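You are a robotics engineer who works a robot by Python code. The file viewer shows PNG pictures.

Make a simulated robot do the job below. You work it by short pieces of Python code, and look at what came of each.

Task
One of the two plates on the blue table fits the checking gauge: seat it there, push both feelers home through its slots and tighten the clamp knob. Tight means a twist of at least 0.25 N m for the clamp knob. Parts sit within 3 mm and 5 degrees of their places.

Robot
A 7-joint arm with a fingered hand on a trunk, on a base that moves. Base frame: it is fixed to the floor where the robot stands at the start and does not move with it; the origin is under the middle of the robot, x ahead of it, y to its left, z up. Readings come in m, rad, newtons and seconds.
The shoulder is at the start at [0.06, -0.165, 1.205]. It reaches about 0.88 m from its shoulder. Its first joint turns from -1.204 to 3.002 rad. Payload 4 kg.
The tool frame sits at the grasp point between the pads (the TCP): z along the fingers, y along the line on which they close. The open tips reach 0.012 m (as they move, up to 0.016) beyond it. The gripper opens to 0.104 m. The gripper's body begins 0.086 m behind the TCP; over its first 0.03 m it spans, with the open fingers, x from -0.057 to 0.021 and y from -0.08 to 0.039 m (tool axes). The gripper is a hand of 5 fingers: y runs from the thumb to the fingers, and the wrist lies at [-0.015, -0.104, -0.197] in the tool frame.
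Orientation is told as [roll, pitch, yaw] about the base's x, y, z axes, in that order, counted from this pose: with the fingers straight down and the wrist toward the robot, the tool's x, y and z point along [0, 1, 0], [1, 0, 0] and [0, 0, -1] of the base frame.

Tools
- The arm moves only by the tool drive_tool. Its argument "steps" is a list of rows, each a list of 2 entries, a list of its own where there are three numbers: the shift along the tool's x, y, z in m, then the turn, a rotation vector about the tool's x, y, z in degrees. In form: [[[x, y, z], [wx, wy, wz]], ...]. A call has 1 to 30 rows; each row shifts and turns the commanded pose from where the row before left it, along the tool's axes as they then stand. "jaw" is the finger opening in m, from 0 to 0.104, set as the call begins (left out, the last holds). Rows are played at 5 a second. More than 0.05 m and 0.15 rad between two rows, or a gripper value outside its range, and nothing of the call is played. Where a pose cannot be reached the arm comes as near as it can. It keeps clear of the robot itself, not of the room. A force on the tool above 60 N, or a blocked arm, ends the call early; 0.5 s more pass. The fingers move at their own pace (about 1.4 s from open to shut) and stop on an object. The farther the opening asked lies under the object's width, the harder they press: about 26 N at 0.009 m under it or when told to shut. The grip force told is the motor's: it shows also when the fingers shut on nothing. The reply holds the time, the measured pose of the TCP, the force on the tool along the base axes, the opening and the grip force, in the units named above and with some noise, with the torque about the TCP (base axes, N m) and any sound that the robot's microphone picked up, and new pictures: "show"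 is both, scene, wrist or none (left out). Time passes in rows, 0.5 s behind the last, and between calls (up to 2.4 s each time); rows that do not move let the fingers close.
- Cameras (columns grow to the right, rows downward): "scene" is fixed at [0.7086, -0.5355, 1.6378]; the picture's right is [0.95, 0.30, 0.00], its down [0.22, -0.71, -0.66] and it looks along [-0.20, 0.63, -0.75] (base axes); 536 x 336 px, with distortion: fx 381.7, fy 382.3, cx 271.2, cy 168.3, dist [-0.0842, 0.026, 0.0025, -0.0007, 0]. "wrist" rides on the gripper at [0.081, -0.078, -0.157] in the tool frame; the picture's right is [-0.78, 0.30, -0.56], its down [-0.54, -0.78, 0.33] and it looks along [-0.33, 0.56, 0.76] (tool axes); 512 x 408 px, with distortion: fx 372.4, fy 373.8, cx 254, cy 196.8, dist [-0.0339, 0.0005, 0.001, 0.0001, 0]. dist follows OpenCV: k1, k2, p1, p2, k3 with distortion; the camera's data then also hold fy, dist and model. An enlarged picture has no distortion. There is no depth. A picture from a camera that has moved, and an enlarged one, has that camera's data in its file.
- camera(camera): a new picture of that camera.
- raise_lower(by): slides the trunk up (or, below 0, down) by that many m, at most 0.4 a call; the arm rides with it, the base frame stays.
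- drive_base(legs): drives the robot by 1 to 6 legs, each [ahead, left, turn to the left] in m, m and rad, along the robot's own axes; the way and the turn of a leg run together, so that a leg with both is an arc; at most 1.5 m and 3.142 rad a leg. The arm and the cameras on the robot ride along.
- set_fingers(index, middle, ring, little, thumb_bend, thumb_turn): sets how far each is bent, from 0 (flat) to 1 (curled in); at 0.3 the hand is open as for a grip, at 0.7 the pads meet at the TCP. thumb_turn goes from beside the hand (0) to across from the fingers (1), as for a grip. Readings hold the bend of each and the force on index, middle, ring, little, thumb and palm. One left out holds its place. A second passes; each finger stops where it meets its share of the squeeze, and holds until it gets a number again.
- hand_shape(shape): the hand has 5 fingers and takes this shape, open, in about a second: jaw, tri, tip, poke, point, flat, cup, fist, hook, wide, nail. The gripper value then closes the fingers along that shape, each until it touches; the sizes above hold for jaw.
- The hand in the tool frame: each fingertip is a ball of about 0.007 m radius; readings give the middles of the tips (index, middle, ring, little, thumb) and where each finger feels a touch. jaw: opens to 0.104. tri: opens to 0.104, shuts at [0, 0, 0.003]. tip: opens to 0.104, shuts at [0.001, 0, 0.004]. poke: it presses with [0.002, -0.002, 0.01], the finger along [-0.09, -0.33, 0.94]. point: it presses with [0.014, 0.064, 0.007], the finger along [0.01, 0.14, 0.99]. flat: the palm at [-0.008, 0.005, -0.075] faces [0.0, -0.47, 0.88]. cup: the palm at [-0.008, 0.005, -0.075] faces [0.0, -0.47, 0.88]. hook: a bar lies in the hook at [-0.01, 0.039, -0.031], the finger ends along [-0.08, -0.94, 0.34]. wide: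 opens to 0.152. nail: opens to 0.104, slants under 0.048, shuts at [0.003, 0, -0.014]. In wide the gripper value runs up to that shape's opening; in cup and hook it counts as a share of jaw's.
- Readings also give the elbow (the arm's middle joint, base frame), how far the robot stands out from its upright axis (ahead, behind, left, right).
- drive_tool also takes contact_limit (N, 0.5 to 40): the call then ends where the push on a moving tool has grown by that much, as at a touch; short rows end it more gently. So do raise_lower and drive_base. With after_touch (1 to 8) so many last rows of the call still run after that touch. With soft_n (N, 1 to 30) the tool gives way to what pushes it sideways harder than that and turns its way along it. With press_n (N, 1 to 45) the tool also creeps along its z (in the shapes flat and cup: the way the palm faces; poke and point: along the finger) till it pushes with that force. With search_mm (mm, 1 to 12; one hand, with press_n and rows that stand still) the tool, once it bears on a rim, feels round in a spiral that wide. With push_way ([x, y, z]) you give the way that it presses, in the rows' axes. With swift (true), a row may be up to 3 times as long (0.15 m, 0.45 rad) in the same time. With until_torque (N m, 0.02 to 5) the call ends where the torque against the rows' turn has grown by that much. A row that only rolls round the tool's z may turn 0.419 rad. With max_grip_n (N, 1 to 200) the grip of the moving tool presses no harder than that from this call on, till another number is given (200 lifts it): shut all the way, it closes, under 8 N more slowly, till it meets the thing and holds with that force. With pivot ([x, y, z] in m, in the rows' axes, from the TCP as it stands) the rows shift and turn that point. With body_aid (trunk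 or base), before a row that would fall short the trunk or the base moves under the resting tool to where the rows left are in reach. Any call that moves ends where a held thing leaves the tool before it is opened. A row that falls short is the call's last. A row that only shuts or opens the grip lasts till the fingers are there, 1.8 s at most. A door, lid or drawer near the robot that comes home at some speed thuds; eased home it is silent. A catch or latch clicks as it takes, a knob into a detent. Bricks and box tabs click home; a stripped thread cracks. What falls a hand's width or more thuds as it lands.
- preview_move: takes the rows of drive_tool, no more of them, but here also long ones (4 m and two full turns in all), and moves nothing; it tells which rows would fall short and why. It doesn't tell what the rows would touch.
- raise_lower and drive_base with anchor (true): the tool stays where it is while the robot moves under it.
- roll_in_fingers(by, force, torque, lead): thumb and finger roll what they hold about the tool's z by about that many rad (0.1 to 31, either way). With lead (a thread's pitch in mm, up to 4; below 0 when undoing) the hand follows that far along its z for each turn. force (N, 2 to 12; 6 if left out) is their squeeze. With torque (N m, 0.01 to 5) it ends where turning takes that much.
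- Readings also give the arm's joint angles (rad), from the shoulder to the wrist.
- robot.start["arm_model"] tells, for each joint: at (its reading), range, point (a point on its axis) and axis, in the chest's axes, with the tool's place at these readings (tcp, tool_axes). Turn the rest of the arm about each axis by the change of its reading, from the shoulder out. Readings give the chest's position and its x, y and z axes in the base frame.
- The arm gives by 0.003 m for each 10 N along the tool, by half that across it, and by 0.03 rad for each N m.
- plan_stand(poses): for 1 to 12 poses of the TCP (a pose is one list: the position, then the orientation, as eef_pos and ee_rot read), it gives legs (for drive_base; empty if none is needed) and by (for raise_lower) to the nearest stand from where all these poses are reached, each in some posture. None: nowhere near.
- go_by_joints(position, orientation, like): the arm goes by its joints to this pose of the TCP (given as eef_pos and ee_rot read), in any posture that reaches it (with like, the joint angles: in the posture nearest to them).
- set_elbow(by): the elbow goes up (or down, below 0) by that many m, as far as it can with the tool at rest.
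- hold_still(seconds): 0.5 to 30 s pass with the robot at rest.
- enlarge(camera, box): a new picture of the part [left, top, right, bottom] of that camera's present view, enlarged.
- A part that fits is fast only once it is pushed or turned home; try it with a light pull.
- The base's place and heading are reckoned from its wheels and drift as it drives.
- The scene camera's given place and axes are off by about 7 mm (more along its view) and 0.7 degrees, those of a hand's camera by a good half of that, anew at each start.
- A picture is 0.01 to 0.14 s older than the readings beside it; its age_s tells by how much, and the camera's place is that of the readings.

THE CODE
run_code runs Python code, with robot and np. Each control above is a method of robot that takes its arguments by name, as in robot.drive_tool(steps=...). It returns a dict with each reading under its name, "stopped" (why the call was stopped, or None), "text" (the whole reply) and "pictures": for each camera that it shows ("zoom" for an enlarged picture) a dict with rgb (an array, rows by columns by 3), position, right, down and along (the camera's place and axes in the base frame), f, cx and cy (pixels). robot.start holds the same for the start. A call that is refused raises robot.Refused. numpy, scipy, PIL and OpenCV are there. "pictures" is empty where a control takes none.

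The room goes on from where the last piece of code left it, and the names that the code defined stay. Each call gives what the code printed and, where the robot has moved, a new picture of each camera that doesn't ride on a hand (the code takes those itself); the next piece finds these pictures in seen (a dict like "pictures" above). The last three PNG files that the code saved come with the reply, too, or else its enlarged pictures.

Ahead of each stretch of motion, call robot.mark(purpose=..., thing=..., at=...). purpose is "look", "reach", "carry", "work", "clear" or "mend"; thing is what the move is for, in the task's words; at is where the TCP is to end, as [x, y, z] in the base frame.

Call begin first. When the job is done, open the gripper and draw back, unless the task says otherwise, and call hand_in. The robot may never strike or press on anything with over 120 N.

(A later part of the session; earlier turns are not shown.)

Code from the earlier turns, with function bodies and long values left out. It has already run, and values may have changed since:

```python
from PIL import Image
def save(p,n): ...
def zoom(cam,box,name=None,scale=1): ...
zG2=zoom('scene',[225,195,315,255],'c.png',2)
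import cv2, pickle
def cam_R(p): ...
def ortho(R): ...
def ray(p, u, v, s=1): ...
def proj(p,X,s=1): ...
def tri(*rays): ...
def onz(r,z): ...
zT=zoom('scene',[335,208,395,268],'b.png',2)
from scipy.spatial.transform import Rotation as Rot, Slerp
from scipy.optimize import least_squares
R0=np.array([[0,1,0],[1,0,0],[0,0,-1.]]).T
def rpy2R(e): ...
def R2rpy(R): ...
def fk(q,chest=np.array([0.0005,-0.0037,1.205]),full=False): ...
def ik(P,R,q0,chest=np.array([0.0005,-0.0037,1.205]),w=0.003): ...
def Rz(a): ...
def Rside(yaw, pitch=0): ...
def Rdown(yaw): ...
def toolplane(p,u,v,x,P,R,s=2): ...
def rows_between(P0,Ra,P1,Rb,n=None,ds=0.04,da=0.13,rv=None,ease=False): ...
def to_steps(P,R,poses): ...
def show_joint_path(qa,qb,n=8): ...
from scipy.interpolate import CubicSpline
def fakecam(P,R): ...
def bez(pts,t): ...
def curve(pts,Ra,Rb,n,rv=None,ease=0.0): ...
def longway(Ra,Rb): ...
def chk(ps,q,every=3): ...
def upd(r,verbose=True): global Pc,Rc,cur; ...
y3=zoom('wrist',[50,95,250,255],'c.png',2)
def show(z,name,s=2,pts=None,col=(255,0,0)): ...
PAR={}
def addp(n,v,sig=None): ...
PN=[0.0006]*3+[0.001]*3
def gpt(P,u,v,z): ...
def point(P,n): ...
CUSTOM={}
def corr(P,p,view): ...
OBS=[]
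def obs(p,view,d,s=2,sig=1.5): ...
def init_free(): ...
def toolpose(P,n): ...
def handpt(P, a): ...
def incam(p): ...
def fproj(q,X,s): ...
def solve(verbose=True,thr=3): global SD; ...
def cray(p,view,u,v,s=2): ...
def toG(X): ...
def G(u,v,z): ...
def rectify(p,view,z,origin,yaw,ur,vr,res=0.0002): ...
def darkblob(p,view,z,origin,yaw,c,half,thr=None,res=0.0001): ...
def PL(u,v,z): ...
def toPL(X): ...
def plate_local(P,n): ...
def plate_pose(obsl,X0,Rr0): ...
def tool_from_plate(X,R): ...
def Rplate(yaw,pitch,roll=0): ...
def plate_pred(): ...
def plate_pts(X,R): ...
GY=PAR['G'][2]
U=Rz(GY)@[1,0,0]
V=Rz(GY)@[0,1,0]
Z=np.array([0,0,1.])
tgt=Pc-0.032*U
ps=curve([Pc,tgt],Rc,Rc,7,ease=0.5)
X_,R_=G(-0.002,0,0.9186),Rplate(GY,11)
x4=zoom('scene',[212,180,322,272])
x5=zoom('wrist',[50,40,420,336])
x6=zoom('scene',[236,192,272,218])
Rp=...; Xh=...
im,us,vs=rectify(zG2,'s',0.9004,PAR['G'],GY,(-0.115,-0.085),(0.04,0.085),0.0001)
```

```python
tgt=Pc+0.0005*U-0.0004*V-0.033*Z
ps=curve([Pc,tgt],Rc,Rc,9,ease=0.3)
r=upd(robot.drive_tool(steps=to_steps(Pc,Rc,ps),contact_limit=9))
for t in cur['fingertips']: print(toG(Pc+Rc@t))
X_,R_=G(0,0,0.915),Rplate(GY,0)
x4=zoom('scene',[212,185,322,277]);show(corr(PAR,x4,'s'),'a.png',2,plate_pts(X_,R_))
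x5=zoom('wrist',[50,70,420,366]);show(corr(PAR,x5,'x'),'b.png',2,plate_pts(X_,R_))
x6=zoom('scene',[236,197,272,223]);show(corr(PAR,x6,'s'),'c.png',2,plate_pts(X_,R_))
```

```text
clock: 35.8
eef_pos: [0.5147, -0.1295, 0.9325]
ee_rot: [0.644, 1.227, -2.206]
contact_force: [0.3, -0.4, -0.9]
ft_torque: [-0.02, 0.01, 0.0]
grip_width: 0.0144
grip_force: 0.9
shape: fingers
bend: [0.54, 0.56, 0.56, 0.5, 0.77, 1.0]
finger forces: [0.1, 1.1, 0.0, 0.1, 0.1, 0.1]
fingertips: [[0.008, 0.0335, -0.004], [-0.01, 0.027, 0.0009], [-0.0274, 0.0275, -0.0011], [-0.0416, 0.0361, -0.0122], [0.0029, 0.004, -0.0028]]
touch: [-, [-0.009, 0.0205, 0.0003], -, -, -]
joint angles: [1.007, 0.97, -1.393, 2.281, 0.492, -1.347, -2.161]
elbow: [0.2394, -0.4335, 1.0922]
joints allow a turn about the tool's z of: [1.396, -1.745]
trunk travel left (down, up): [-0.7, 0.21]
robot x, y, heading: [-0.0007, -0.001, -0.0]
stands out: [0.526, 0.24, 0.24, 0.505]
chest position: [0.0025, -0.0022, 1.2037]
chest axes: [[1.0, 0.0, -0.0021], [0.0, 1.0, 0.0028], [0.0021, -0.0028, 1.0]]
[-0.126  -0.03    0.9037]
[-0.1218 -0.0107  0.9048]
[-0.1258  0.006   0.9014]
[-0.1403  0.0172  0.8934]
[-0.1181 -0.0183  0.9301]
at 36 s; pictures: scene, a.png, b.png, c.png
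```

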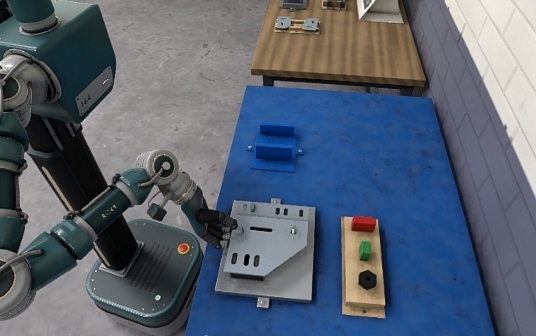

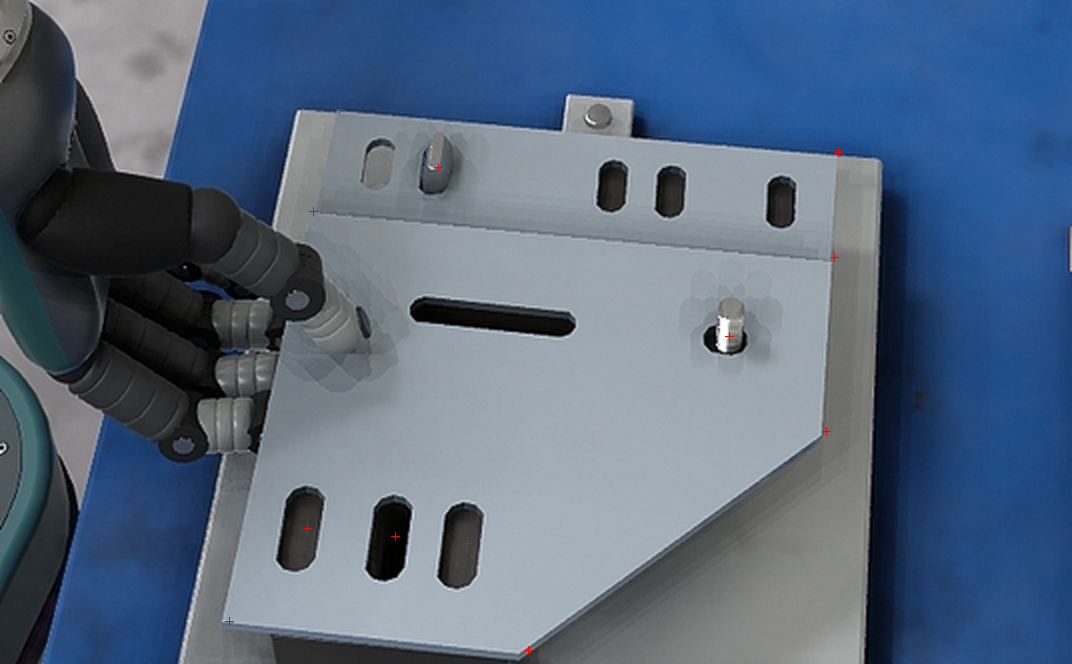

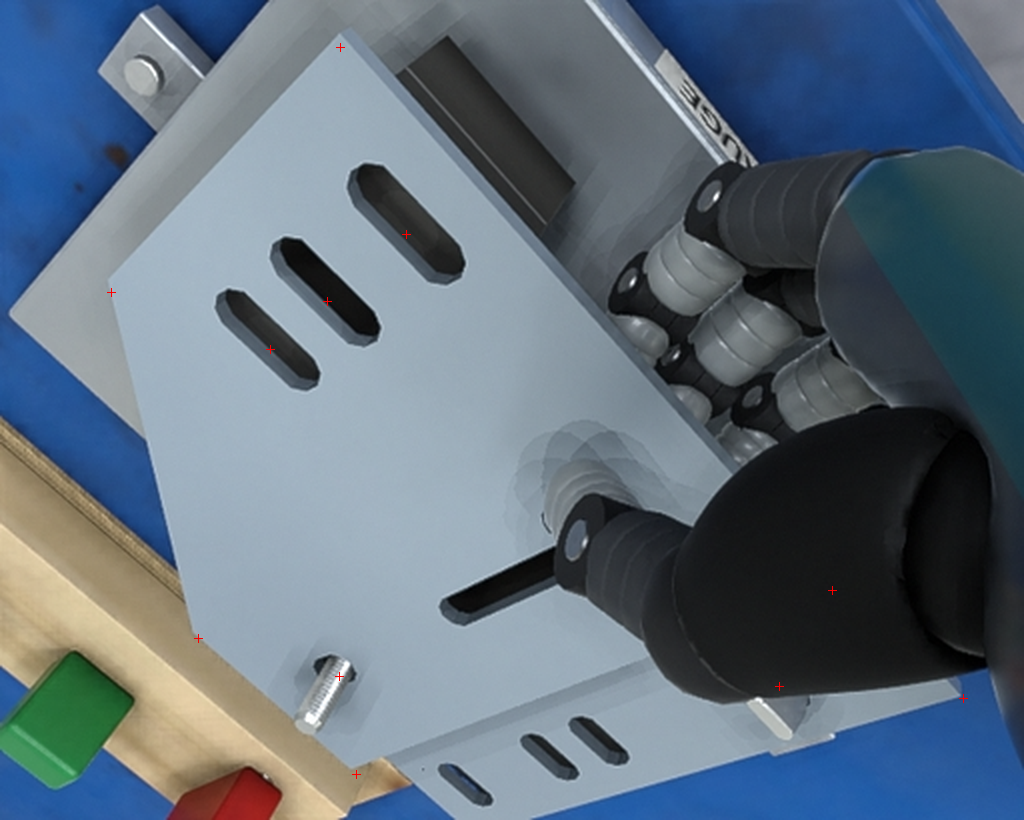

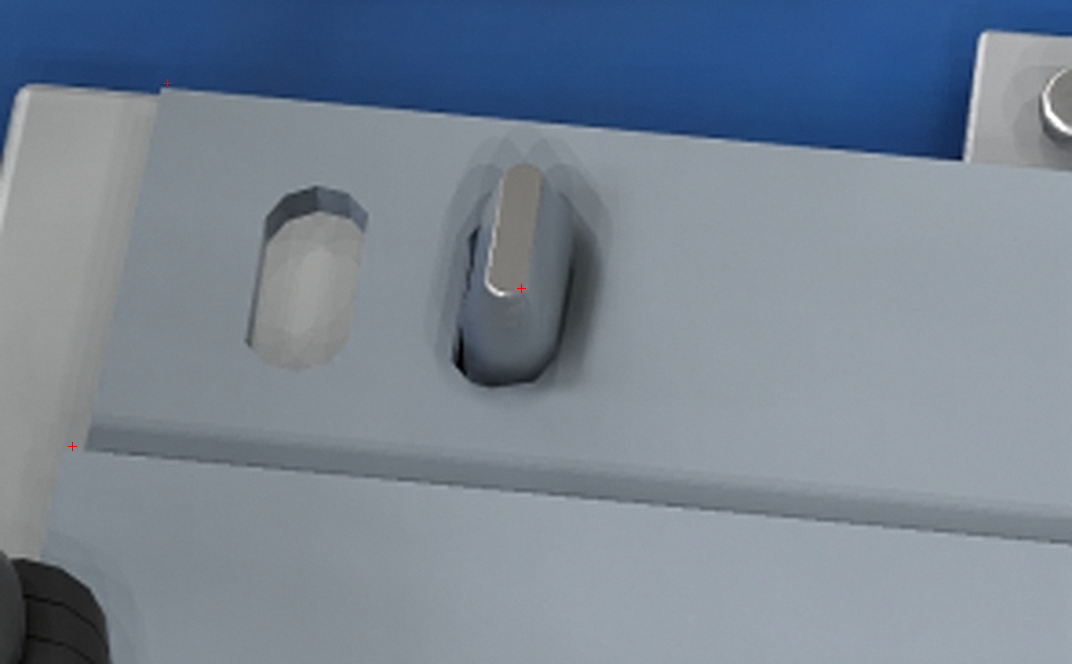

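```python
Xh,Rp=plate_pose([(x4,'s',{'c_xm':(222,620),'ch1':(822,433),'st_xp':(832,261),'c_fl_xm':(337,113),'c_fl_xp':(836,156),'s1':(301,528),'s2':(389,537),'s3':(460,545),'ch2':(522,653)}),
 (x5,'x',{'ch2':(108,281),'ch1':(193,631),'st_xp':(350,769),'s1':(406,223),'s2':(325,291),'s3':(267,339),'c_fl_xm':(961,695)})],X_,R_)
print(toG(Xh),Rot.from_matrix(Rz(-GY)@Rp).as_euler('xyz',degrees=True))
for n in ('s2','slot','f2'): print(n,toG(Xh+Rp@plate_local(PAR,n)))
def mask_col(p,col):
    a=cv2.GaussianBlur(p['rgb'].astype(np.float32),(0,0),0.6);r,g,b=a[...,0],a[...,1],a[...,2]
    m=((r>2.0*g+5)&(r>1.8*b)) if col=='red' else ((g>1.25*r+4)&(g>1.12*b))
    m=cv2.morphologyEx(m.astype(np.uint8),cv2.MORPH_CLOSE,np.ones((3,3),np.uint8))
    n,lab,st_,ce=cv2.connectedComponentsWithStats(m);k=1+st_[1:,4].argmax()
    return (lab==k).astype(np.uint8)
ANG=np.linspace(0,2*np.pi,48,endpoint=False);DIRS=np.c_[np.cos(ANG),np.sin(ANG)]
def support(m):
    ys,xs=np.nonzero(m);return (np.c_[xs,ys]@DIRS.T).max(0)+0.4
def box_support(q,c,R,dims,rad):
    sg=np.array([[i,j,k] for i in(-1,1) for j in(-1,1) for k in(-1,1)]);X=c+(sg*(np.array(dims)/2-rad))@R.T
    uv=proj(q,X);cc=(X-q['position'])@cam_R(q).T;dep=cc[:,2];t=cc[:,:2]/cc[:,2:]
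    return (uv@DIRS.T+(q['f']*rad/dep)[:,None]*np.sqrt(1+(t@DIRS.T)**2)).max(0)
def fit_box(views,col,c0,yaw0,d0):
    S=[(corr(PAR,p,v),support(mask_col(p,col))) for p,v in views]
    def f(x): return np.concatenate([box_support(q,x[:3],Rz(x[3]),x[4:7],x[7])-s for q,s in S])
    s=least_squares(f,np.r_[c0,yaw0,d0,0.002],x_scale=[1e-3]*3+[1]+[1e-3]*4,loss='soft_l1');print(col,s.x,'rms',np.sqrt((s.fun**2).mean()),'G',toG(s.x[:3]));return s.x
x5v3=[o[0] for o in OBS if o[1]=='v3'][0]
RED=fit_box([(zT,'s'),(y3,'v1'),(x5v3,'v3')],'red',[0.77,-0.015,0.895],GY,[0.054,0.02,0.032])
GRN=fit_box([(zT,'s'),(y3,'v1'),(x5v3,'v3')],'green',[0.78,-0.085,0.895],GY,[0.02,0.03,0.032])
for n in ('knob','h0','h1','h2','h3','h4','h5','tr--','tr+-','tr-+'): print(n,PAR[n],toG(PAR[n]))
```

```text
rms 0.5497358880873261 hole [ 0.6235 -0.0941  0.9155] roll,pitch,yaw [-0.0226 -0.0885 11.1191] cam shift [-0.0001  0.0008  0.0002]
[-0.001  -0.0016  0.9155] [-0.0226 -0.0885 -0.4483]
s2 [-0.0939 -0.079   0.9154]
slot [-0.0732 -0.001   0.9154]
f2 [-0.0997  0.06    0.9049]
red [ 0.7696 -0.014   0.8972 11.7836  0.0513  0.0191  0.0343  0.0022] rms 0.3565300574452873 G [0.1581 0.0476 0.8972]
green [ 0.7836 -0.0826  0.8974 11.5718  0.0192  0.0306  0.0349  0.0023] rms 0.7070110957182596 G [ 0.1582 -0.0224  0.8974]
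knob [ 0.7983 -0.1517  0.9105] [ 0.1587 -0.0931  0.9105]
h0 [ 0.8145 -0.1398  0.9102] [ 0.1769 -0.0846  0.9102]
h1 [ 0.8168 -0.1594  0.9103] [ 0.1753 -0.1043  0.9103]
h2 [ 0.8009 -0.1713  0.9103] [ 0.1573 -0.1128  0.9103]
h3 [ 0.7829 -0.1635  0.9099] [ 0.1412 -0.1015  0.9099]
h4 [ 0.7801 -0.1441  0.9105] [ 0.1424 -0.082   0.9105]
h5 [ 0.796  -0.132   0.9104] [ 0.1603 -0.0733  0.9104]
tr-- [ 0.7669 -0.1982  0.8788] [ 0.1186 -0.1323  0.8788]
tr+- [ 0.845  -0.1824  0.8789] [ 0.1983 -0.1325  0.8789]
tr-+ [0.7244 0.0072 0.8787] [0.1182 0.0775 0.8787]
at 36 s; pictures: none, as the robot has not moved
```

```python
def Ry(a): return Rot.from_euler('y',a,degrees=True).as_matrix()
def Rx(a): return Rot.from_euler('x',a,degrees=True).as_matrix()
TAU=36
Rred=Rz(RED[3])@Ry(-TAU)@Rz(90)@R0
Pred=np.array([RED[0],RED[1],0.902])-0.002*U
Ppre=Pred+0.06*Z-0.03*U
def spline(wp,Rs,ts,n):
    cs=CubicSpline(ts,np.array(wp),bc_type='natural');sl=Slerp(ts,Rot.from_matrix(np.array(Rs)))
    tt=np.linspace(ts[0],ts[-1],n+1)[1:];return [(cs(t),sl(t).as_matrix()) for t in tt]
def slerp(Ra,Rb,t): return Rot.from_rotvec(Rot.from_matrix(Rb@Ra.T).as_rotvec()*t).as_matrix()@Ra
print('angle',np.degrees(Rot.from_matrix(Rred@Rc.T).magnitude()))
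n=24;ps=[]
for t in np.arange(1,n+1)/n:
    p=bez([Pc,Pc-0.075*U-0.006*Z,Pc-0.09*U+0.05*Z,Pc-0.02*U+0.15*Z,Ppre+0.06*Z-0.08*U,Ppre],t)
    s=np.clip((t-0.1)/0.9,0,1);s=0.5*s+0.5*(3*s*s-2*s**3)
    ps.append((p,slerp(Rc,Rred,s)))
HP=np.array([[0.006,0.033,0.004,0.008],[-0.011,0.033,0.004,0.008],[-0.027,0.033,0,0.008],[-0.043,0.035,-0.012,0.007],[0,-0.034,0.003,0.01],[-0.011,0.044,-0.012,0.009],[0.006,0.043,-0.036,0.011],[-0.011,0.047,-0.035,0.01],[-0.03,0.045,-0.04,0.01],[0,-0.042,-0.018,0.012],[0.005,0.03,-0.08,0.016],[-0.045,0.022,-0.08,0.014],[0.081,-0.078,-0.157,0.03]])
BOX={'plate':([-0.137,-0.111,0.911],[0.031,0.035,0.9155]),'flange':([-0.137,0.03,0.9],[0.031,0.081,0.905]),'mid':([-0.108,-0.018,0.86],[0.018,0.018,0.911]),'small':([-0.127,-0.1,0.86],[-0.057,-0.058,0.911]),'far':([-0.114,0.044,0.86],[0.018,0.076,0.9]),'base':([-0.157,-0.135,0.8],[0.047,0.108,0.8675]),'stud':([-0.004,-0.004,0.9],[0.004,0.004,0.932]),'pin':([-0.104,0.05,0.9],[-0.094,0.071,0.915]),
 'tray':([0.118,-0.133,0.8],[0.199,0.078,0.879]),'red':([0.132,0.038,0.88],[0.184,0.057,0.9145]),'green':([0.148,-0.038,0.88],[0.168,-0.007,0.915]),'knob':([0.139,-0.113,0.88],[0.178,-0.073,0.9105])}
def clear(p,r,HP=None,skip=()):
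    HP=globals()['HP'] if HP is None else HP;best=(9,'')
    for i,h in enumerate(HP):
        x=toG(p+r@h[:3])
        for k,(a,b) in BOX.items():
            if k in skip: continue
            d=np.linalg.norm(np.maximum(0,np.maximum(np.array(a)-x,x-np.array(b))))-h[3]
            if d<best[0]: best=(round(float(d),4),k,i)
    return best
def chk2(ps,q,every=2,**k):
    for i,(p,r) in enumerate(ps):
        q,e=ik(p,r,q)
        if i%every==0 or i==len(ps)-1: print(i,toG(p),q,round(e,4),clear(p,r,**k))
    return q
qq=chk2(ps+[(Pred,Rred)],np.array(cur['joint angles']),1)
st=to_steps(Pc,Rc,ps);print(np.array([np.linalg.norm(s[0]) for s in st]),np.array([np.linalg.norm(s[1]) for s in st]))
print(robot.preview_move(steps=to_steps(Pc,Rc,ps+[(Pred,Rred)]))['text'])
```

```text
angle 109.0001011435977
0 [-0.1293 -0.0144  0.9323] [ 0.989   1.0062 -1.3984  2.3155  0.4798 -1.3336 -2.1494] 0.0 (0.0016, 'plate', 0)
1 [-0.1417 -0.0144  0.9342] [ 0.9793  1.029  -1.4019  2.356   0.4674 -1.3454 -2.1343] 0.0 (0.0034, 'plate', 0)
2 [-0.1517 -0.0143  0.9379] [ 0.976   1.0479 -1.393   2.3894  0.4844 -1.356  -2.1074] 0.0 (0.0114, 'plate', 0)
3 [-0.1594 -0.0142  0.9432] [ 0.9794  1.063  -1.3713  2.4147  0.5314 -1.3639 -2.0682] 0.0 (0.0195, 'plate', 0)
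4 [-0.1646 -0.0139  0.95  ] [ 0.989   1.0742 -1.3427  2.432   0.5947 -1.3697 -2.0262] 0.0 (0.0257, 'plate', 0)
5 [-0.1673 -0.0134  0.9578] [ 1.0039  1.081  -1.3083  2.4398  0.6717 -1.3731 -1.9822] 0.0 (0.0304, 'plate', 1)
6 [-0.1673 -0.0127  0.9664] [ 1.0227  1.0828 -1.2697  2.4368  0.7588 -1.374  -1.9369] 0.0 (0.0341, 'plate', 1)
7 [-0.1647 -0.0116  0.9755] [ 1.0437  1.0788 -1.2288  2.4217  0.8512 -1.3725 -1.891 ] 0.0 (0.0376, 'plate', 1)
8 [-0.1595 -0.0101  0.9846] [ 1.065   1.0686 -1.1879  2.3942  0.9439 -1.369  -1.8451] 0.0 (0.0411, 'plate', 0)
9 [-0.1516 -0.0082  0.9934] [ 1.0849  1.0517 -1.1489  2.3543  1.0324 -1.3638 -1.7997] 0.0 (0.0447, 'plate', 0)
10 [-0.1411 -0.0057  1.0017] [ 1.1022  1.0281 -1.1134  2.3029  1.1131 -1.3569 -1.7551] 0.0 (0.0494, 'plate', 0)
11 [-0.1281 -0.0028  1.009 ] [ 1.1165  0.998  -1.0821  2.241   1.1839 -1.3482 -1.7116] 0.0 (0.0558, 'plate', 0)
12 [-0.1128  0.0007  1.015 ] [ 1.1275  0.9619 -1.0554  2.1698  1.2439 -1.337  -1.6698] 0.0 (0.0632, 'plate', 0)
13 [-0.0953  0.0047  1.0196] [ 1.1354  0.9203 -1.0332  2.0904  1.2933 -1.3229 -1.6305] 0.0 (0.0695, 'plate', 0)
14 [-0.0758  0.0093  1.0223] [ 1.1407  0.874  -1.0149  2.0038  1.333  -1.3054 -1.5947] 0.0 (0.0742, 'plate', 0)
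15 [-0.0545  0.0142  1.0232] [ 1.1438  0.8236 -0.9999  1.9106  1.3646 -1.2843 -1.5637] 0.0 (0.0772, 'plate', 0)
16 [-0.0319  0.0194  1.022 ] [ 1.1453  0.7696 -0.9875  1.8115  1.3899 -1.2598 -1.5388] 0.0 (0.0788, 'plate', 0)
17 [-0.0082  0.0248  1.0188] [ 1.1458  0.7127 -0.977   1.7066  1.4108 -1.2323 -1.5216] 0.0 (0.0769, 'stud', 0)
18 [0.016  0.0303 1.0134] [ 1.1459  0.6533 -0.9676  1.5959  1.4292 -1.2025 -1.5137] 0.0 (0.0776, 'plate', 0)
19 [0.0404 0.0355 1.006 ] [ 1.1463  0.5919 -0.9584  1.4794  1.447  -1.1717 -1.5165] 0.0 (0.0749, 'plate', 0)
20 [0.0642 0.0401 0.9969] [ 1.1476  0.529  -0.9485  1.3573  1.4658 -1.1412 -1.5316] 0.0 (0.0755, 'plate', 0)
21 [0.087  0.044  0.9862] [ 1.1507  0.4655 -0.9373  1.2297  1.4865 -1.1128 -1.5601] 0.0 (0.0736, 'red', 0)
22 [0.1079 0.0466 0.9744] [ 1.1561  0.4024 -0.9239  1.0976  1.5097 -1.0881 -1.6027] 0.0 (0.0548, 'red', 0)
23 [0.1261 0.0476 0.962 ] [ 1.1644  0.3416 -0.9079  0.9632  1.5349 -1.0689 -1.6587] 0.0 (0.0398, 'red', 0)
24 [0.1561 0.0476 0.902 ] [ 1.1741  0.1814 -0.8758  0.596   1.5812 -1.0232 -1.9311] 0.0001 (0.0009, 'green', 9)
[0.0146 0.0125 0.0107 0.0094 0.0085 0.0083 0.0086 0.0095 0.0106 0.012  0.0135 0.0152 0.0169 0.0186 0.0202 0.0218 0.0233 0.0245 0.0254 0.026  0.026  0.0254
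 0.0241 0.0221] [0.     0.     1.6377 3.2521 3.8492 4.3813 4.8486 5.2509 5.5884 5.861  6.0686 6.2114 6.2893 6.3023 6.2503 6.1335 5.9518 5.7052 5.3937 5.0173 4.576  4.0698
 3.4988 2.8628]
every row is in reach
fingertips at the last pose, as now bent (base frame): [[0.754, 0.016, 0.9], [0.771, 0.013, 0.906], [0.784, 0.016, 0.918], [0.787, 0.025, 0.935], [0.763, -0.012, 0.902]]
at 36 s; pictures: scene
```

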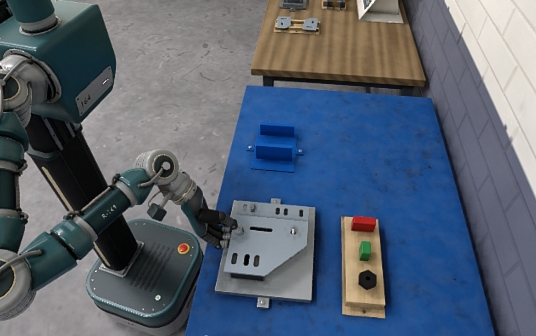

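```python
robot.mark(purpose='clear',thing='plate',at=list(ps[3][0]))
r=upd(robot.drive_tool(steps=to_steps(Pc,Rc,[(Pc-0.002*Z-0.003*U,Rc)]+[(p-0.002*Z,R) for p,R in ps[:4]]),jaw=0.052),False)
print(cur['stopped'],cur['contact_force'],cur['finger forces'],toG(Pc))
robot.mark(purpose='reach',thing='red feeler',at=list(Pred))
r=upd(robot.drive_tool(steps=to_steps(Pc,Rc,ps[4:])),False);print(cur['stopped'],Pc-Ppre)
r=upd(robot.hand_shape(shape='tri'))
def boxpts(B,dz=0): return [B[:3]+Rz(B[3])@(np.array([i,j,k])*(B[4:7]/2-0.001))+[0,0,dz] for i in(-1,1) for j in(-1,1) for k in(-1,1)]
w4=robot.camera(camera='wrist')['pictures']['wrist'];show(corr(PAR,w4,'x'),'a.png',2,boxpts(RED)+boxpts(GRN)+[PAR['knob']])
x4=zoom('scene',[212,185,322,277]);show(corr(PAR,x4,'s'),'b.png',2,plate_pts(X_,R_))
```

```text
None [-0.5, 0.3, -1.1] [0.1, 0.0, 0.0, 0.0, 0.0, 0.1] [-0.1604 -0.0133  0.9405]
None [ 0.0018 -0.0007  0.0004]
clock: 42.7
eef_pos: [0.7401, -0.0206, 0.9624]
ee_rot: [-0.627, -0.003, 1.775]
contact_force: [-0.5, 0.5, 0.3]
ft_torque: [-0.01, 0.01, -0.02]
grip_width: 0.0964
grip_force: 0.0
shape: tri
bend: [0.31, 0.31, 0.92, 0.93, 0.33, 0.98]
finger forces: [0.1, 0.0, 0.1, 0.1, 0.1, 0.0]
fingertips: [[0.0092, 0.0586, 0.0038], [-0.009, 0.0581, 0.004], [-0.0252, -0.0079, -0.0513], [-0.0374, -0.0091, -0.057], [0.0, -0.0589, 0.0023]]
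joint angles: [1.155, 0.339, -0.88, 0.986, 1.499, -1.086, -1.637]
elbow: [0.3633, -0.2601, 1.0829]
trunk travel left (down, up): [-0.7, 0.21]
robot x, y, heading: [-0.0007, -0.001, -0.0]
stands out: [0.765, 0.24, 0.24, 0.345]
chest position: [0.0047, -0.0037, 1.2033]
chest axes: [[1.0, 0.0, -0.0035], [0.0, 1.0, 0.0019], [0.0035, -0.0019, 1.0]]
at 43 s; pictures: scene, a.png, b.png
```

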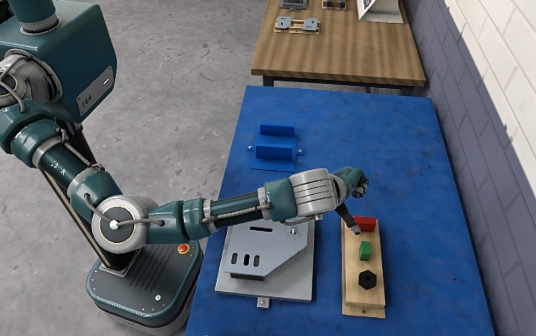

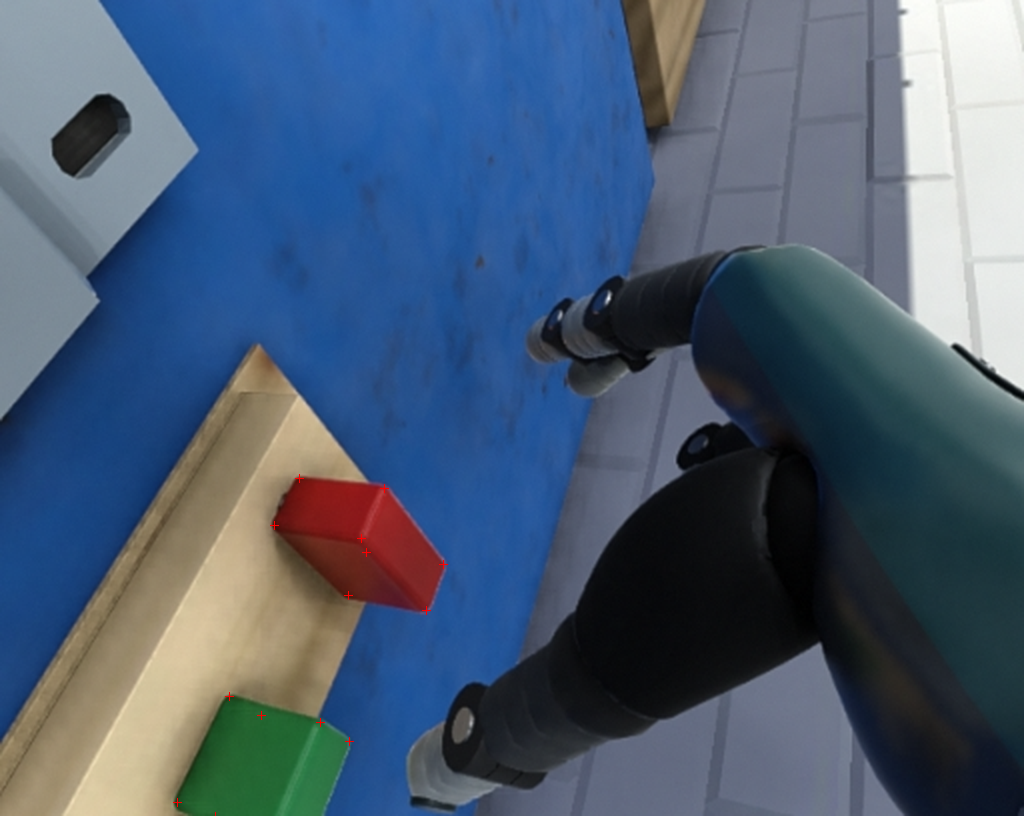

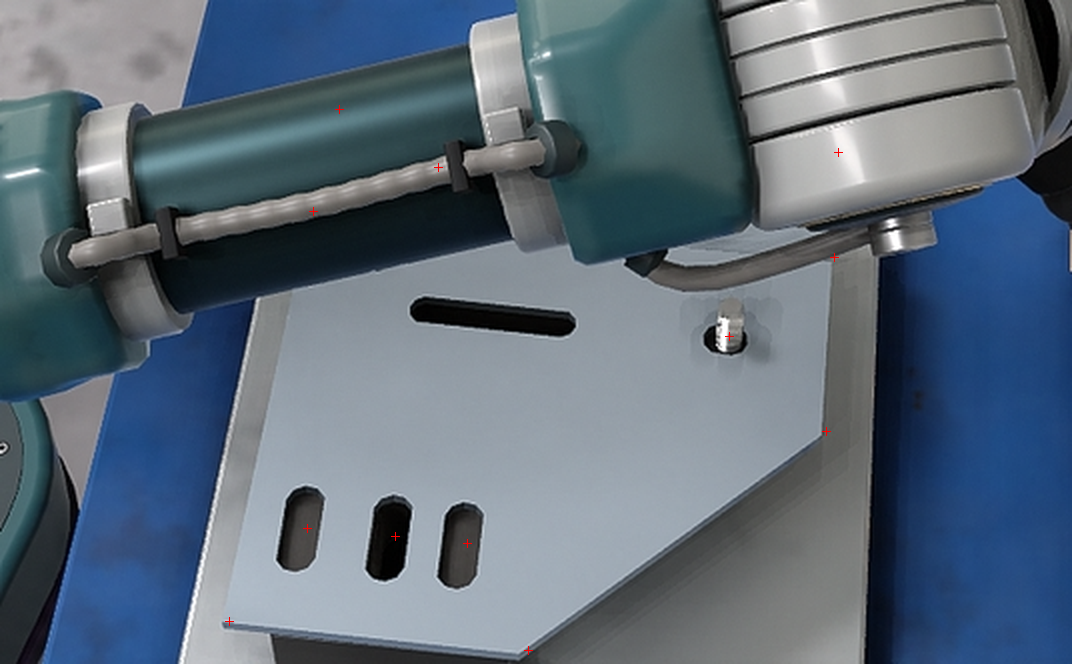

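```python
ps=curve([Pc,Pred+0.035*Z-0.005*U,Pred],Rc,Rred,9,ease=0.8)
r=upd(robot.drive_tool(steps=to_steps(Pc,Rc,ps),jaw=0.036),False);print(cur['stopped'],Pc-Pred,cur['finger forces'],cur['fingertips'])
if cur['stopped'] is None and max(cur['finger forces'])<1:
    r=upd(robot.drive_tool(steps=[[[0,0,0],[0,0,0]]],jaw=0.0))
w5=zoom('wrist',[100,130,350,330]);show(corr(PAR,w5,'x'),'a.png',2,boxpts(RED))
x4=zoom('scene',[330,195,400,255]);show(corr(PAR,x4,'s'),'b.png',2,boxpts(RED))
```

```text
None [-0.0009  0.0009 -0.0016] [0.0, 0.0, 0.0, 0.0, 0.0, 0.0] [[0.0091, 0.0251, 0.0043], [-0.0088, 0.0244, 0.0045], [-0.0249, -0.0075, -0.0539], [-0.0361, -0.0081, -0.0622], [0.0009, -0.0263, 0.0035]]
clock: 46.9
eef_pos: [0.7664, -0.0135, 0.9]
ee_rot: [-0.627, -0.003, 1.773]
contact_force: [-0.1, 1.1, -1.1]
mean force: [-0.05, 0.28, -0.02]
ft_torque: [0.0, 0.04, -0.01]
grip_width: 0.0133
grip_force: 26.2
shape: tri
bend: [0.65, 0.66, 0.99, 1.0, 0.63, 1.0]
finger forces: [12.8, 11.2, 0.1, 0.0, 23.4, 0.1]
fingertips: [[0.0102, 0.0136, 0.004], [-0.0108, 0.0128, 0.0039], [-0.025, -0.0067, -0.0605], [-0.0363, -0.0091, -0.0663], [0.0005, -0.015, 0.0026]]
touch: [[0.0086, 0.0103, 0.004], [-0.0109, 0.0084, 0.0045], -, -, [0.0, -0.0113, 0.0031]]
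joint angles: [1.15, 0.195, -0.845, 0.658, 1.529, -1.033, -1.888]
elbow: [0.3717, -0.2156, 1.0751]
joints allow a turn about the tool's z of: [1.92, -0.349]
trunk travel left (down, up): [-0.7, 0.21]
robot x, y, heading: [-0.0007, -0.001, -0.0]
stands out: [0.786, 0.24, 0.24, 0.295]
chest position: [0.0049, -0.0034, 1.2033]
chest axes: [[1.0, -0.0001, -0.0037], [0.0001, 1.0, 0.0015], [0.0037, -0.0015, 1.0]]
at 47 s; pictures: scene, a.png, b.png
```

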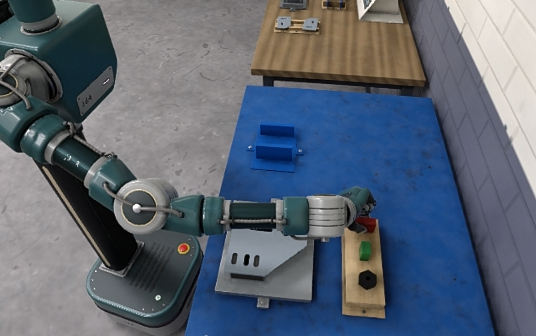

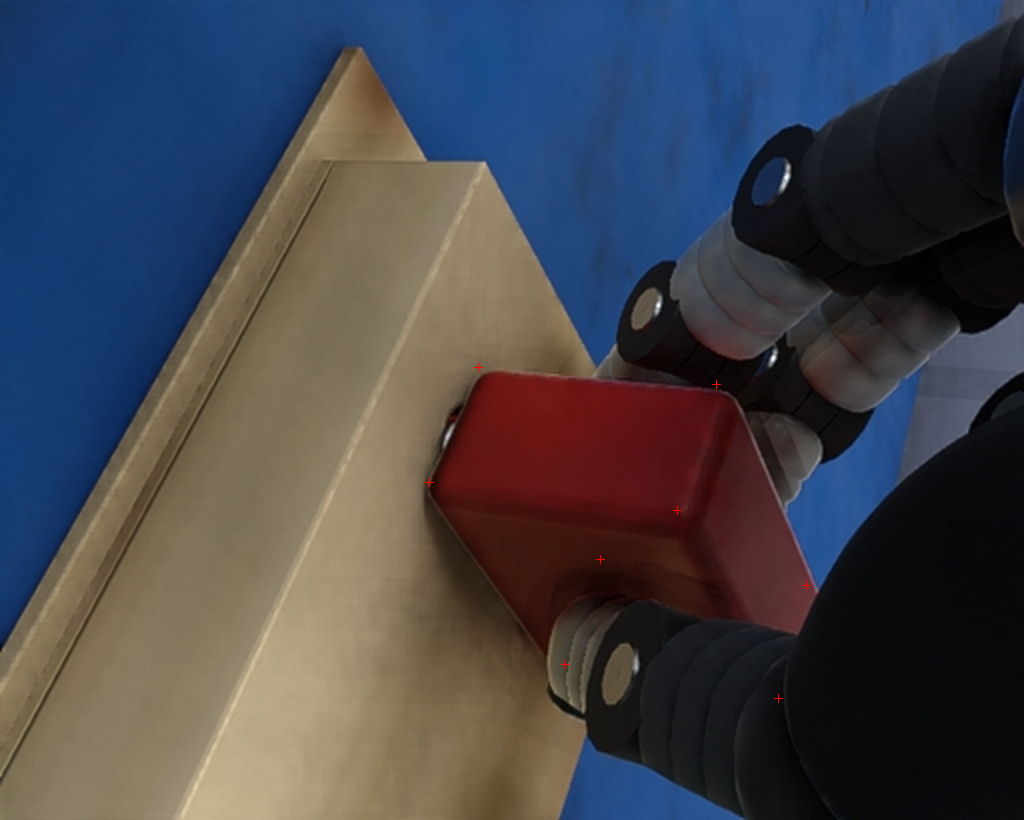

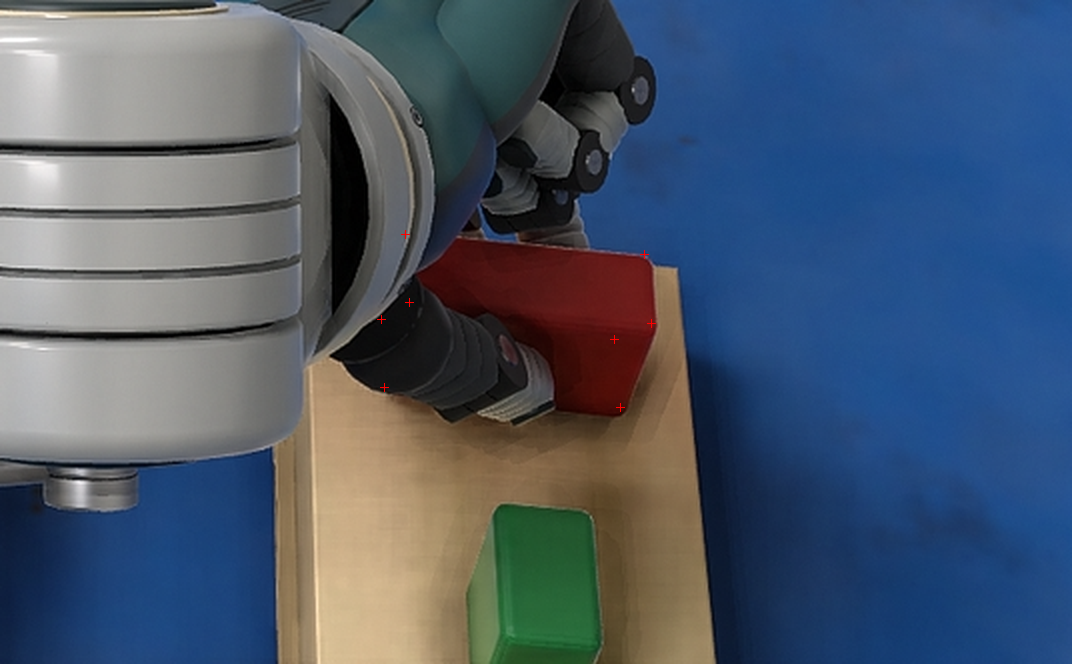

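```python
relR=Pc-RED[:3]
SLOT=G(-0.0728,-0.0003,0.9152)
Pe=np.array([SLOT[0],SLOT[1],0.978])+[relR[0],relR[1],0];Re=Rz(GY-0.3-RED[3])@Rc
robot.mark(purpose='carry',thing='red feeler',at=list(Pe-0.043*Z))
up=[(Pc+Z*h,Rc) for h in (0.004,0.011,0.02,0.031)]
ps=up+curve([up[-1][0],up[-1][0]+0.075*Z,Pe+0.04*Z+0.03*U,Pe],Rc,Re,13,ease=0.4)
print([round(p[2],3) for p,_ in ps],[round(toG(p)[0],3) for p,_ in ps])
r=upd(robot.drive_tool(steps=to_steps(Pc,Rc,ps)))
print(Pc-Pe,Rot.from_matrix(Rc@Re.T).as_rotvec())
B=RED.copy();B[:3]=Pc-relR;B[3]=GY-0.3
w5=zoom('wrist',[40,100,340,340]);show(corr(PAR,w5,'x'),'a.png',2,boxpts(B)+plate_pts(X_,R_))
x4=zoom('scene',[230,185,310,255]);show(corr(PAR,x4,'s'),'b.png',2,boxpts(B))
```

```text
[np.float64(0.904), np.float64(0.911), np.float64(0.92), np.float64(0.931), np.float64(0.942), np.float64(0.955), np.float64(0.967), np.float64(0.979), np.float64(0.988), np.float64(0.995), np.float64(0.999), np.float64(1.0), np.float64(0.999), np.float64(0.995), np.float64(0.99), np.float64(0.984), np.float64(0.978)] [np.float64(0.155), np.float64(0.155), np.float64(0.155), np.float64(0.155), np.float64(0.154), np.float64(0.147), np.float64(0.135), np.float64(0.117), np.float64(0.094), np.float64(0.066), np.float64(0.036), np.float64(0.007), np.float64(-0.02), np.float64(-0.042), np.float64(-0.059), np.float64(-0.07), np.float64(-0.076)]
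clock: 50.9
eef_pos: [0.5515, -0.1071, 0.9783]
ee_rot: [-0.626, -0.003, 1.775]
contact_force: [-0.4, 0.1, -1.2]
ft_torque: [-0.01, -0.01, -0.04]
grip_width: 0.0131
grip_force: 25.7
shape: tri
bend: [0.65, 0.66, 1.0, 1.0, 0.63, 1.0]
finger forces: [12.2, 11.8, 0.0, 0.1, 24.1, 0.1]
fingertips: [[0.0102, 0.0136, 0.004], [-0.0099, 0.0134, 0.0049], [-0.025, -0.004, -0.0658], [-0.0379, -0.0046, -0.0697], [0.0005, -0.015, 0.0026]]
touch: [[0.0093, 0.0087, 0.0043], [-0.0098, 0.0089, 0.0037], -, -, [-0.0005, -0.0103, 0.003]]
joint angles: [0.838, 0.925, -0.789, 1.899, 1.532, -1.026, -1.285]
elbow: [0.2312, -0.4287, 1.0716]
joints allow a turn about the tool's z of: [2.618, -3.491]
trunk travel left (down, up): [-0.7, 0.21]
robot x, y, heading: [-0.0007, -0.001, -0.0]
stands out: [0.57, 0.24, 0.24, 0.512]
chest position: [0.0041, -0.0035, 1.2043]
chest axes: [[1.0, 0.0, -0.0024], [0.0, 1.0, 0.0029], [0.0024, -0.0029, 1.0]]
[ 0.0017 -0.0003  0.0003] [-0.0002  0.001   0.011 ]
at 51 s; pictures: scene, a.png, b.png
```

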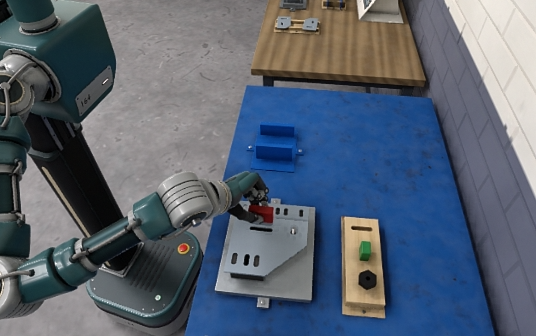

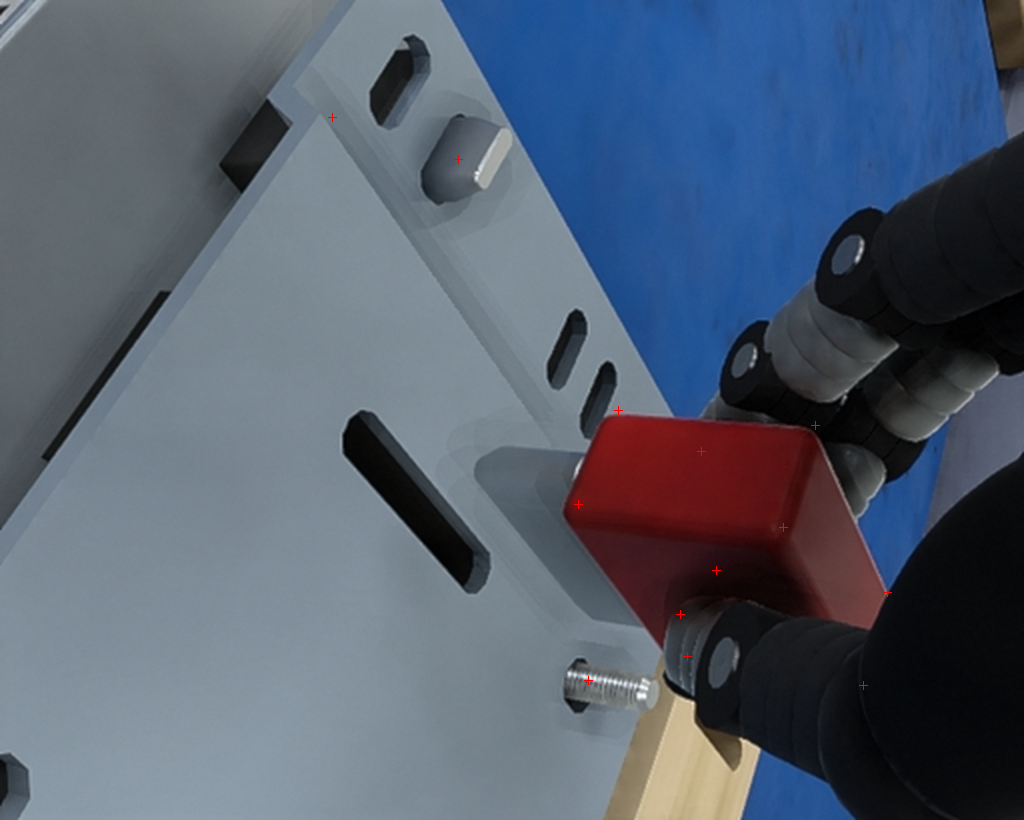

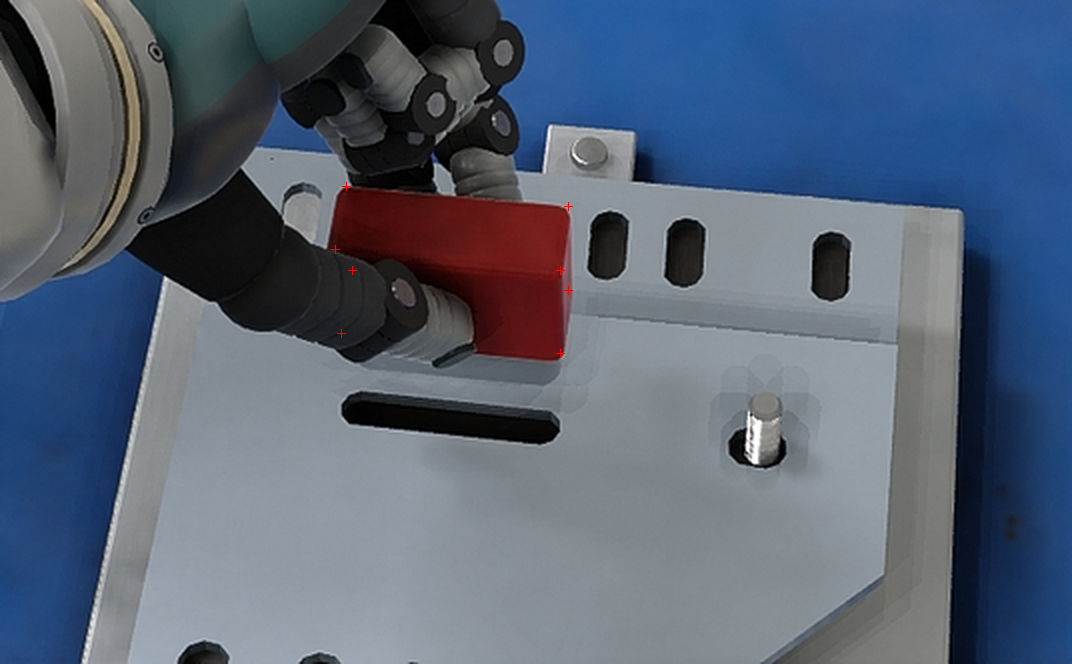

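```python
addp('PS',[-0.001,-0.0011,-0.45])
def ps_pose(P): return gpt(P,P['PS'][0],P['PS'][1],P['Gz'][0]+0.004),Rz(P['G'][2]+P['PS'][2])
def _ps(P,n):
    X,R=ps_pose(P);return X+R@plate_local(P,n)
CUSTOM['PS']=_ps
xs=zoom('scene',[212,225,322,285],'a.png',2)
w6=zoom('wrist',[100,190,260,318],'b.png',2)
```

```text
at 51 s; pictures: a.png, b.png
```

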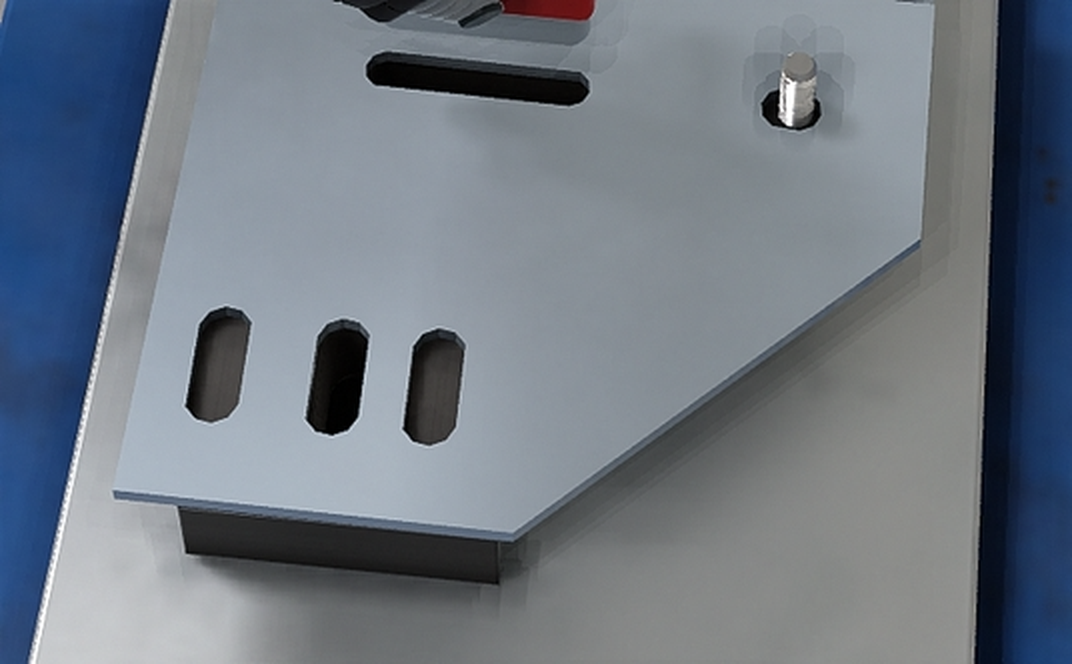

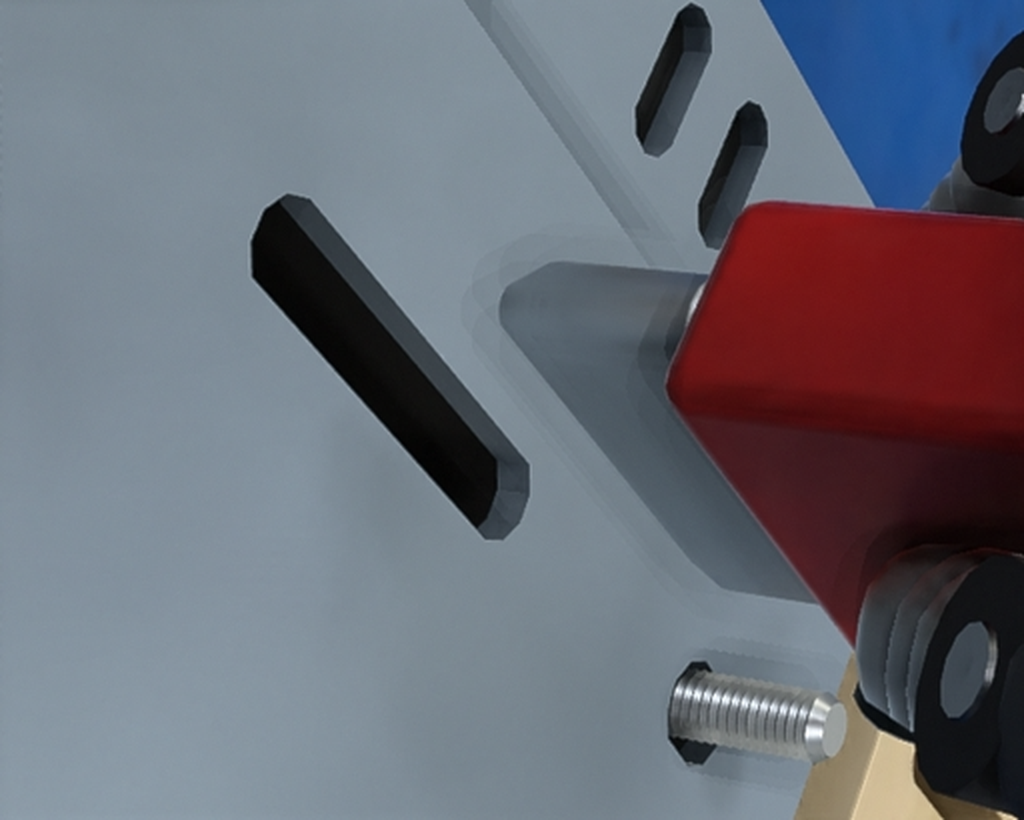

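```python
obs(xs,'s',{'PS:c_xm':(113,490),'PS:ch2':(513,533),'PS:ch1':(921,239),'PS:s1':(218,363),'PS:s2':(337,376),'PS:s3':(434,386),'PS:slot':(478,79),'PS:hole':(791,108),'stud':(799,65),'small:--b':(186,552),'small:+-b':(499,583)})
obs(x4,'s',{'PS:st_xp':(897,345),'PS:slot':(451,417)})
addp('v5',np.zeros(6),PN)
obs(w5,'v5',{'PS:st_xm':(319,116),'far:--b':(219,167),'far:--t':(270,99),'mid:-+t':(163,291),'mid:--t':(42,459)},sig=2)
obs(w6,'v5',{'stud':(835,730),'PS:hole':(695,713)},sig=2.5)
def slot_end(P,n): 
    X,R=ps_pose(P);return X+R@np.array([P['PLh'][6]+(1 if n=='+' else -1)*P['slotL'][0]/2,0,0])
CUSTOM['SE']=slot_end;addp('slotL',[0.0515])
obs(xs,'s',{'SE:-':(366,69),'SE:+':(590,90)});obs(w6,'v5',{'SE:-':(264,212),'SE:+':(518,522)},sig=3)
solve(thr=2.5)
for k in ('v5','G','Gz','PS','slotL'): print(k,PAR[k],SD[k])
GY=PAR['G'][2]
A2=np.linspace(0,2*np.pi,360,endpoint=False);D2=np.c_[np.cos(A2),np.sin(A2)]
def box_h(q,c,R,dims,rad):
    sg=np.array([[i,j,k] for i in(-1,1) for j in(-1,1) for k in(-1,1)]);X=c+(sg*(np.array(dims)/2-rad))@R.T
    cc=(X-q['position'])@cam_R(q).T;dep=cc[:,2];t=cc[:,:2]/cc[:,2:];uv=t*q['f']+[q['cx'],q['cy']]
    # exact edge normals added to the sampled directions
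    e=(uv[:,None]-uv[None]).reshape(-1,2);e=e[np.linalg.norm(e,axis=1)>1e-6];nn=np.c_[e[:,1],-e[:,0]];nn/=np.linalg.norm(nn,axis=1)[:,None]
    D=np.r_[D2,nn]
    return D,(uv@D.T+(q['f']*rad/dep)[:,None]*np.sqrt(1+(t@D.T)**2)).max(0)
def contour(p,col):
    m=mask_col(p,col);c=max(cv2.findContours(m,cv2.RETR_EXTERNAL,cv2.CHAIN_APPROX_NONE)[0],key=len)[:,0].astype(float)
    h,w_=m.shape;c=c[(c[:,0]>1)&(c[:,1]>1)&(c[:,0]<w_-2)&(c[:,1]<h-2)];return c[::2]
def fit_held(views,col,c0,R0_,dims,rad,names=None):
    S=[(corr(PAR,p,v),contour(p,col)) for p,v in views]
    def dist(x):
        R=Rot.from_rotvec(x[3:6]).as_matrix()@R0_;out=[]
        for q,c in S:
            D,h=box_h(q,x[:3],R,dims,rad);out.append((c@D.T-h).max(1)+0.4)
        return out
    x=np.r_[c0,0,0,0]
    for thr in (10,5,2.5,1.5):
        keep=[d>-thr for d in dist(x)]
        s=least_squares(lambda x:np.concatenate([d[k] for d,k in zip(dist(x),keep)]+[x[3:]/0.1]),x,x_scale=[1e-3]*3+[0.02]*3,loss='soft_l1');x=s.x
    R=Rot.from_rotvec(x[3:6]).as_matrix()@R0_
    print('rms',np.sqrt((s.fun**2).mean()),[int(k.sum()) for k in keep],'centre G',toG(x[:3]),'rpy',Rot.from_matrix(Rz(-GY)@R).as_euler('xyz',degrees=True))
    if names:
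        for (q,c),k,nm in zip(S,keep,names):
            im=np.array(Image.fromarray(q['rgb']).resize((q['rgb'].shape[1]*2,q['rgb'].shape[0]*2)))
            for pt,kk in zip(c,k): cv2.circle(im,(int(pt[0]*2),int(pt[1]*2)),1,(255,255,0) if kk else (0,255,255),-1)
            Image.fromarray(im).save(nm)
    return x[:3],R
Cf,Rf=fit_held([(w5,'v5'),(x4,'s')],'red',B[:3],Rz(GY),RED[4:7],RED[7],['a.png','b.png'])
print('tip',toG(Cf+Rf@[0,0,-0.0172-0.022]),'plate slot',toG(point(PAR,'PS:slot')))
```

```text
rms 7.465918576432363 cost 595.5032350882846
  out v5 far:--b [-1.7669 -6.2384]
  out v5 far:--t [82.2916 58.4561]
  out v5 mid:-+t [184.6455   4.0341]
  out v5 mid:--t [195.6311  17.2079]
  out v5 SE:- [-8.941   0.7609]
  out v5 SE:+ [ 0.4814 -8.3382]
v5 [0.0012 0.0007 0.0002 0.0003 0.0004 0.0001] [0.0006 0.0005 0.0005 0.001  0.001  0.0009]
G [ 0.624  -0.0927 11.5023] [0.0006 0.0005 0.0926]
Gz [0.9106 0.867  0.8996 0.9317] [0.0007 0.0007 0.0007 0.0007]
PS [-0.0009 -0.0014 -0.5973] [0.0003 0.0003 0.1102]
slotL [0.0518] [0.0004]
rms 0.7630774713937789 [118, 116] centre G [-0.0717 -0.0028  0.9763] rpy [-0.4874  0.4623  0.4057]
tip [-0.072  -0.0031  0.9371] plate slot [-0.0729 -0.0007  0.9146]
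at 51 s; pictures: a.png, b.png
```

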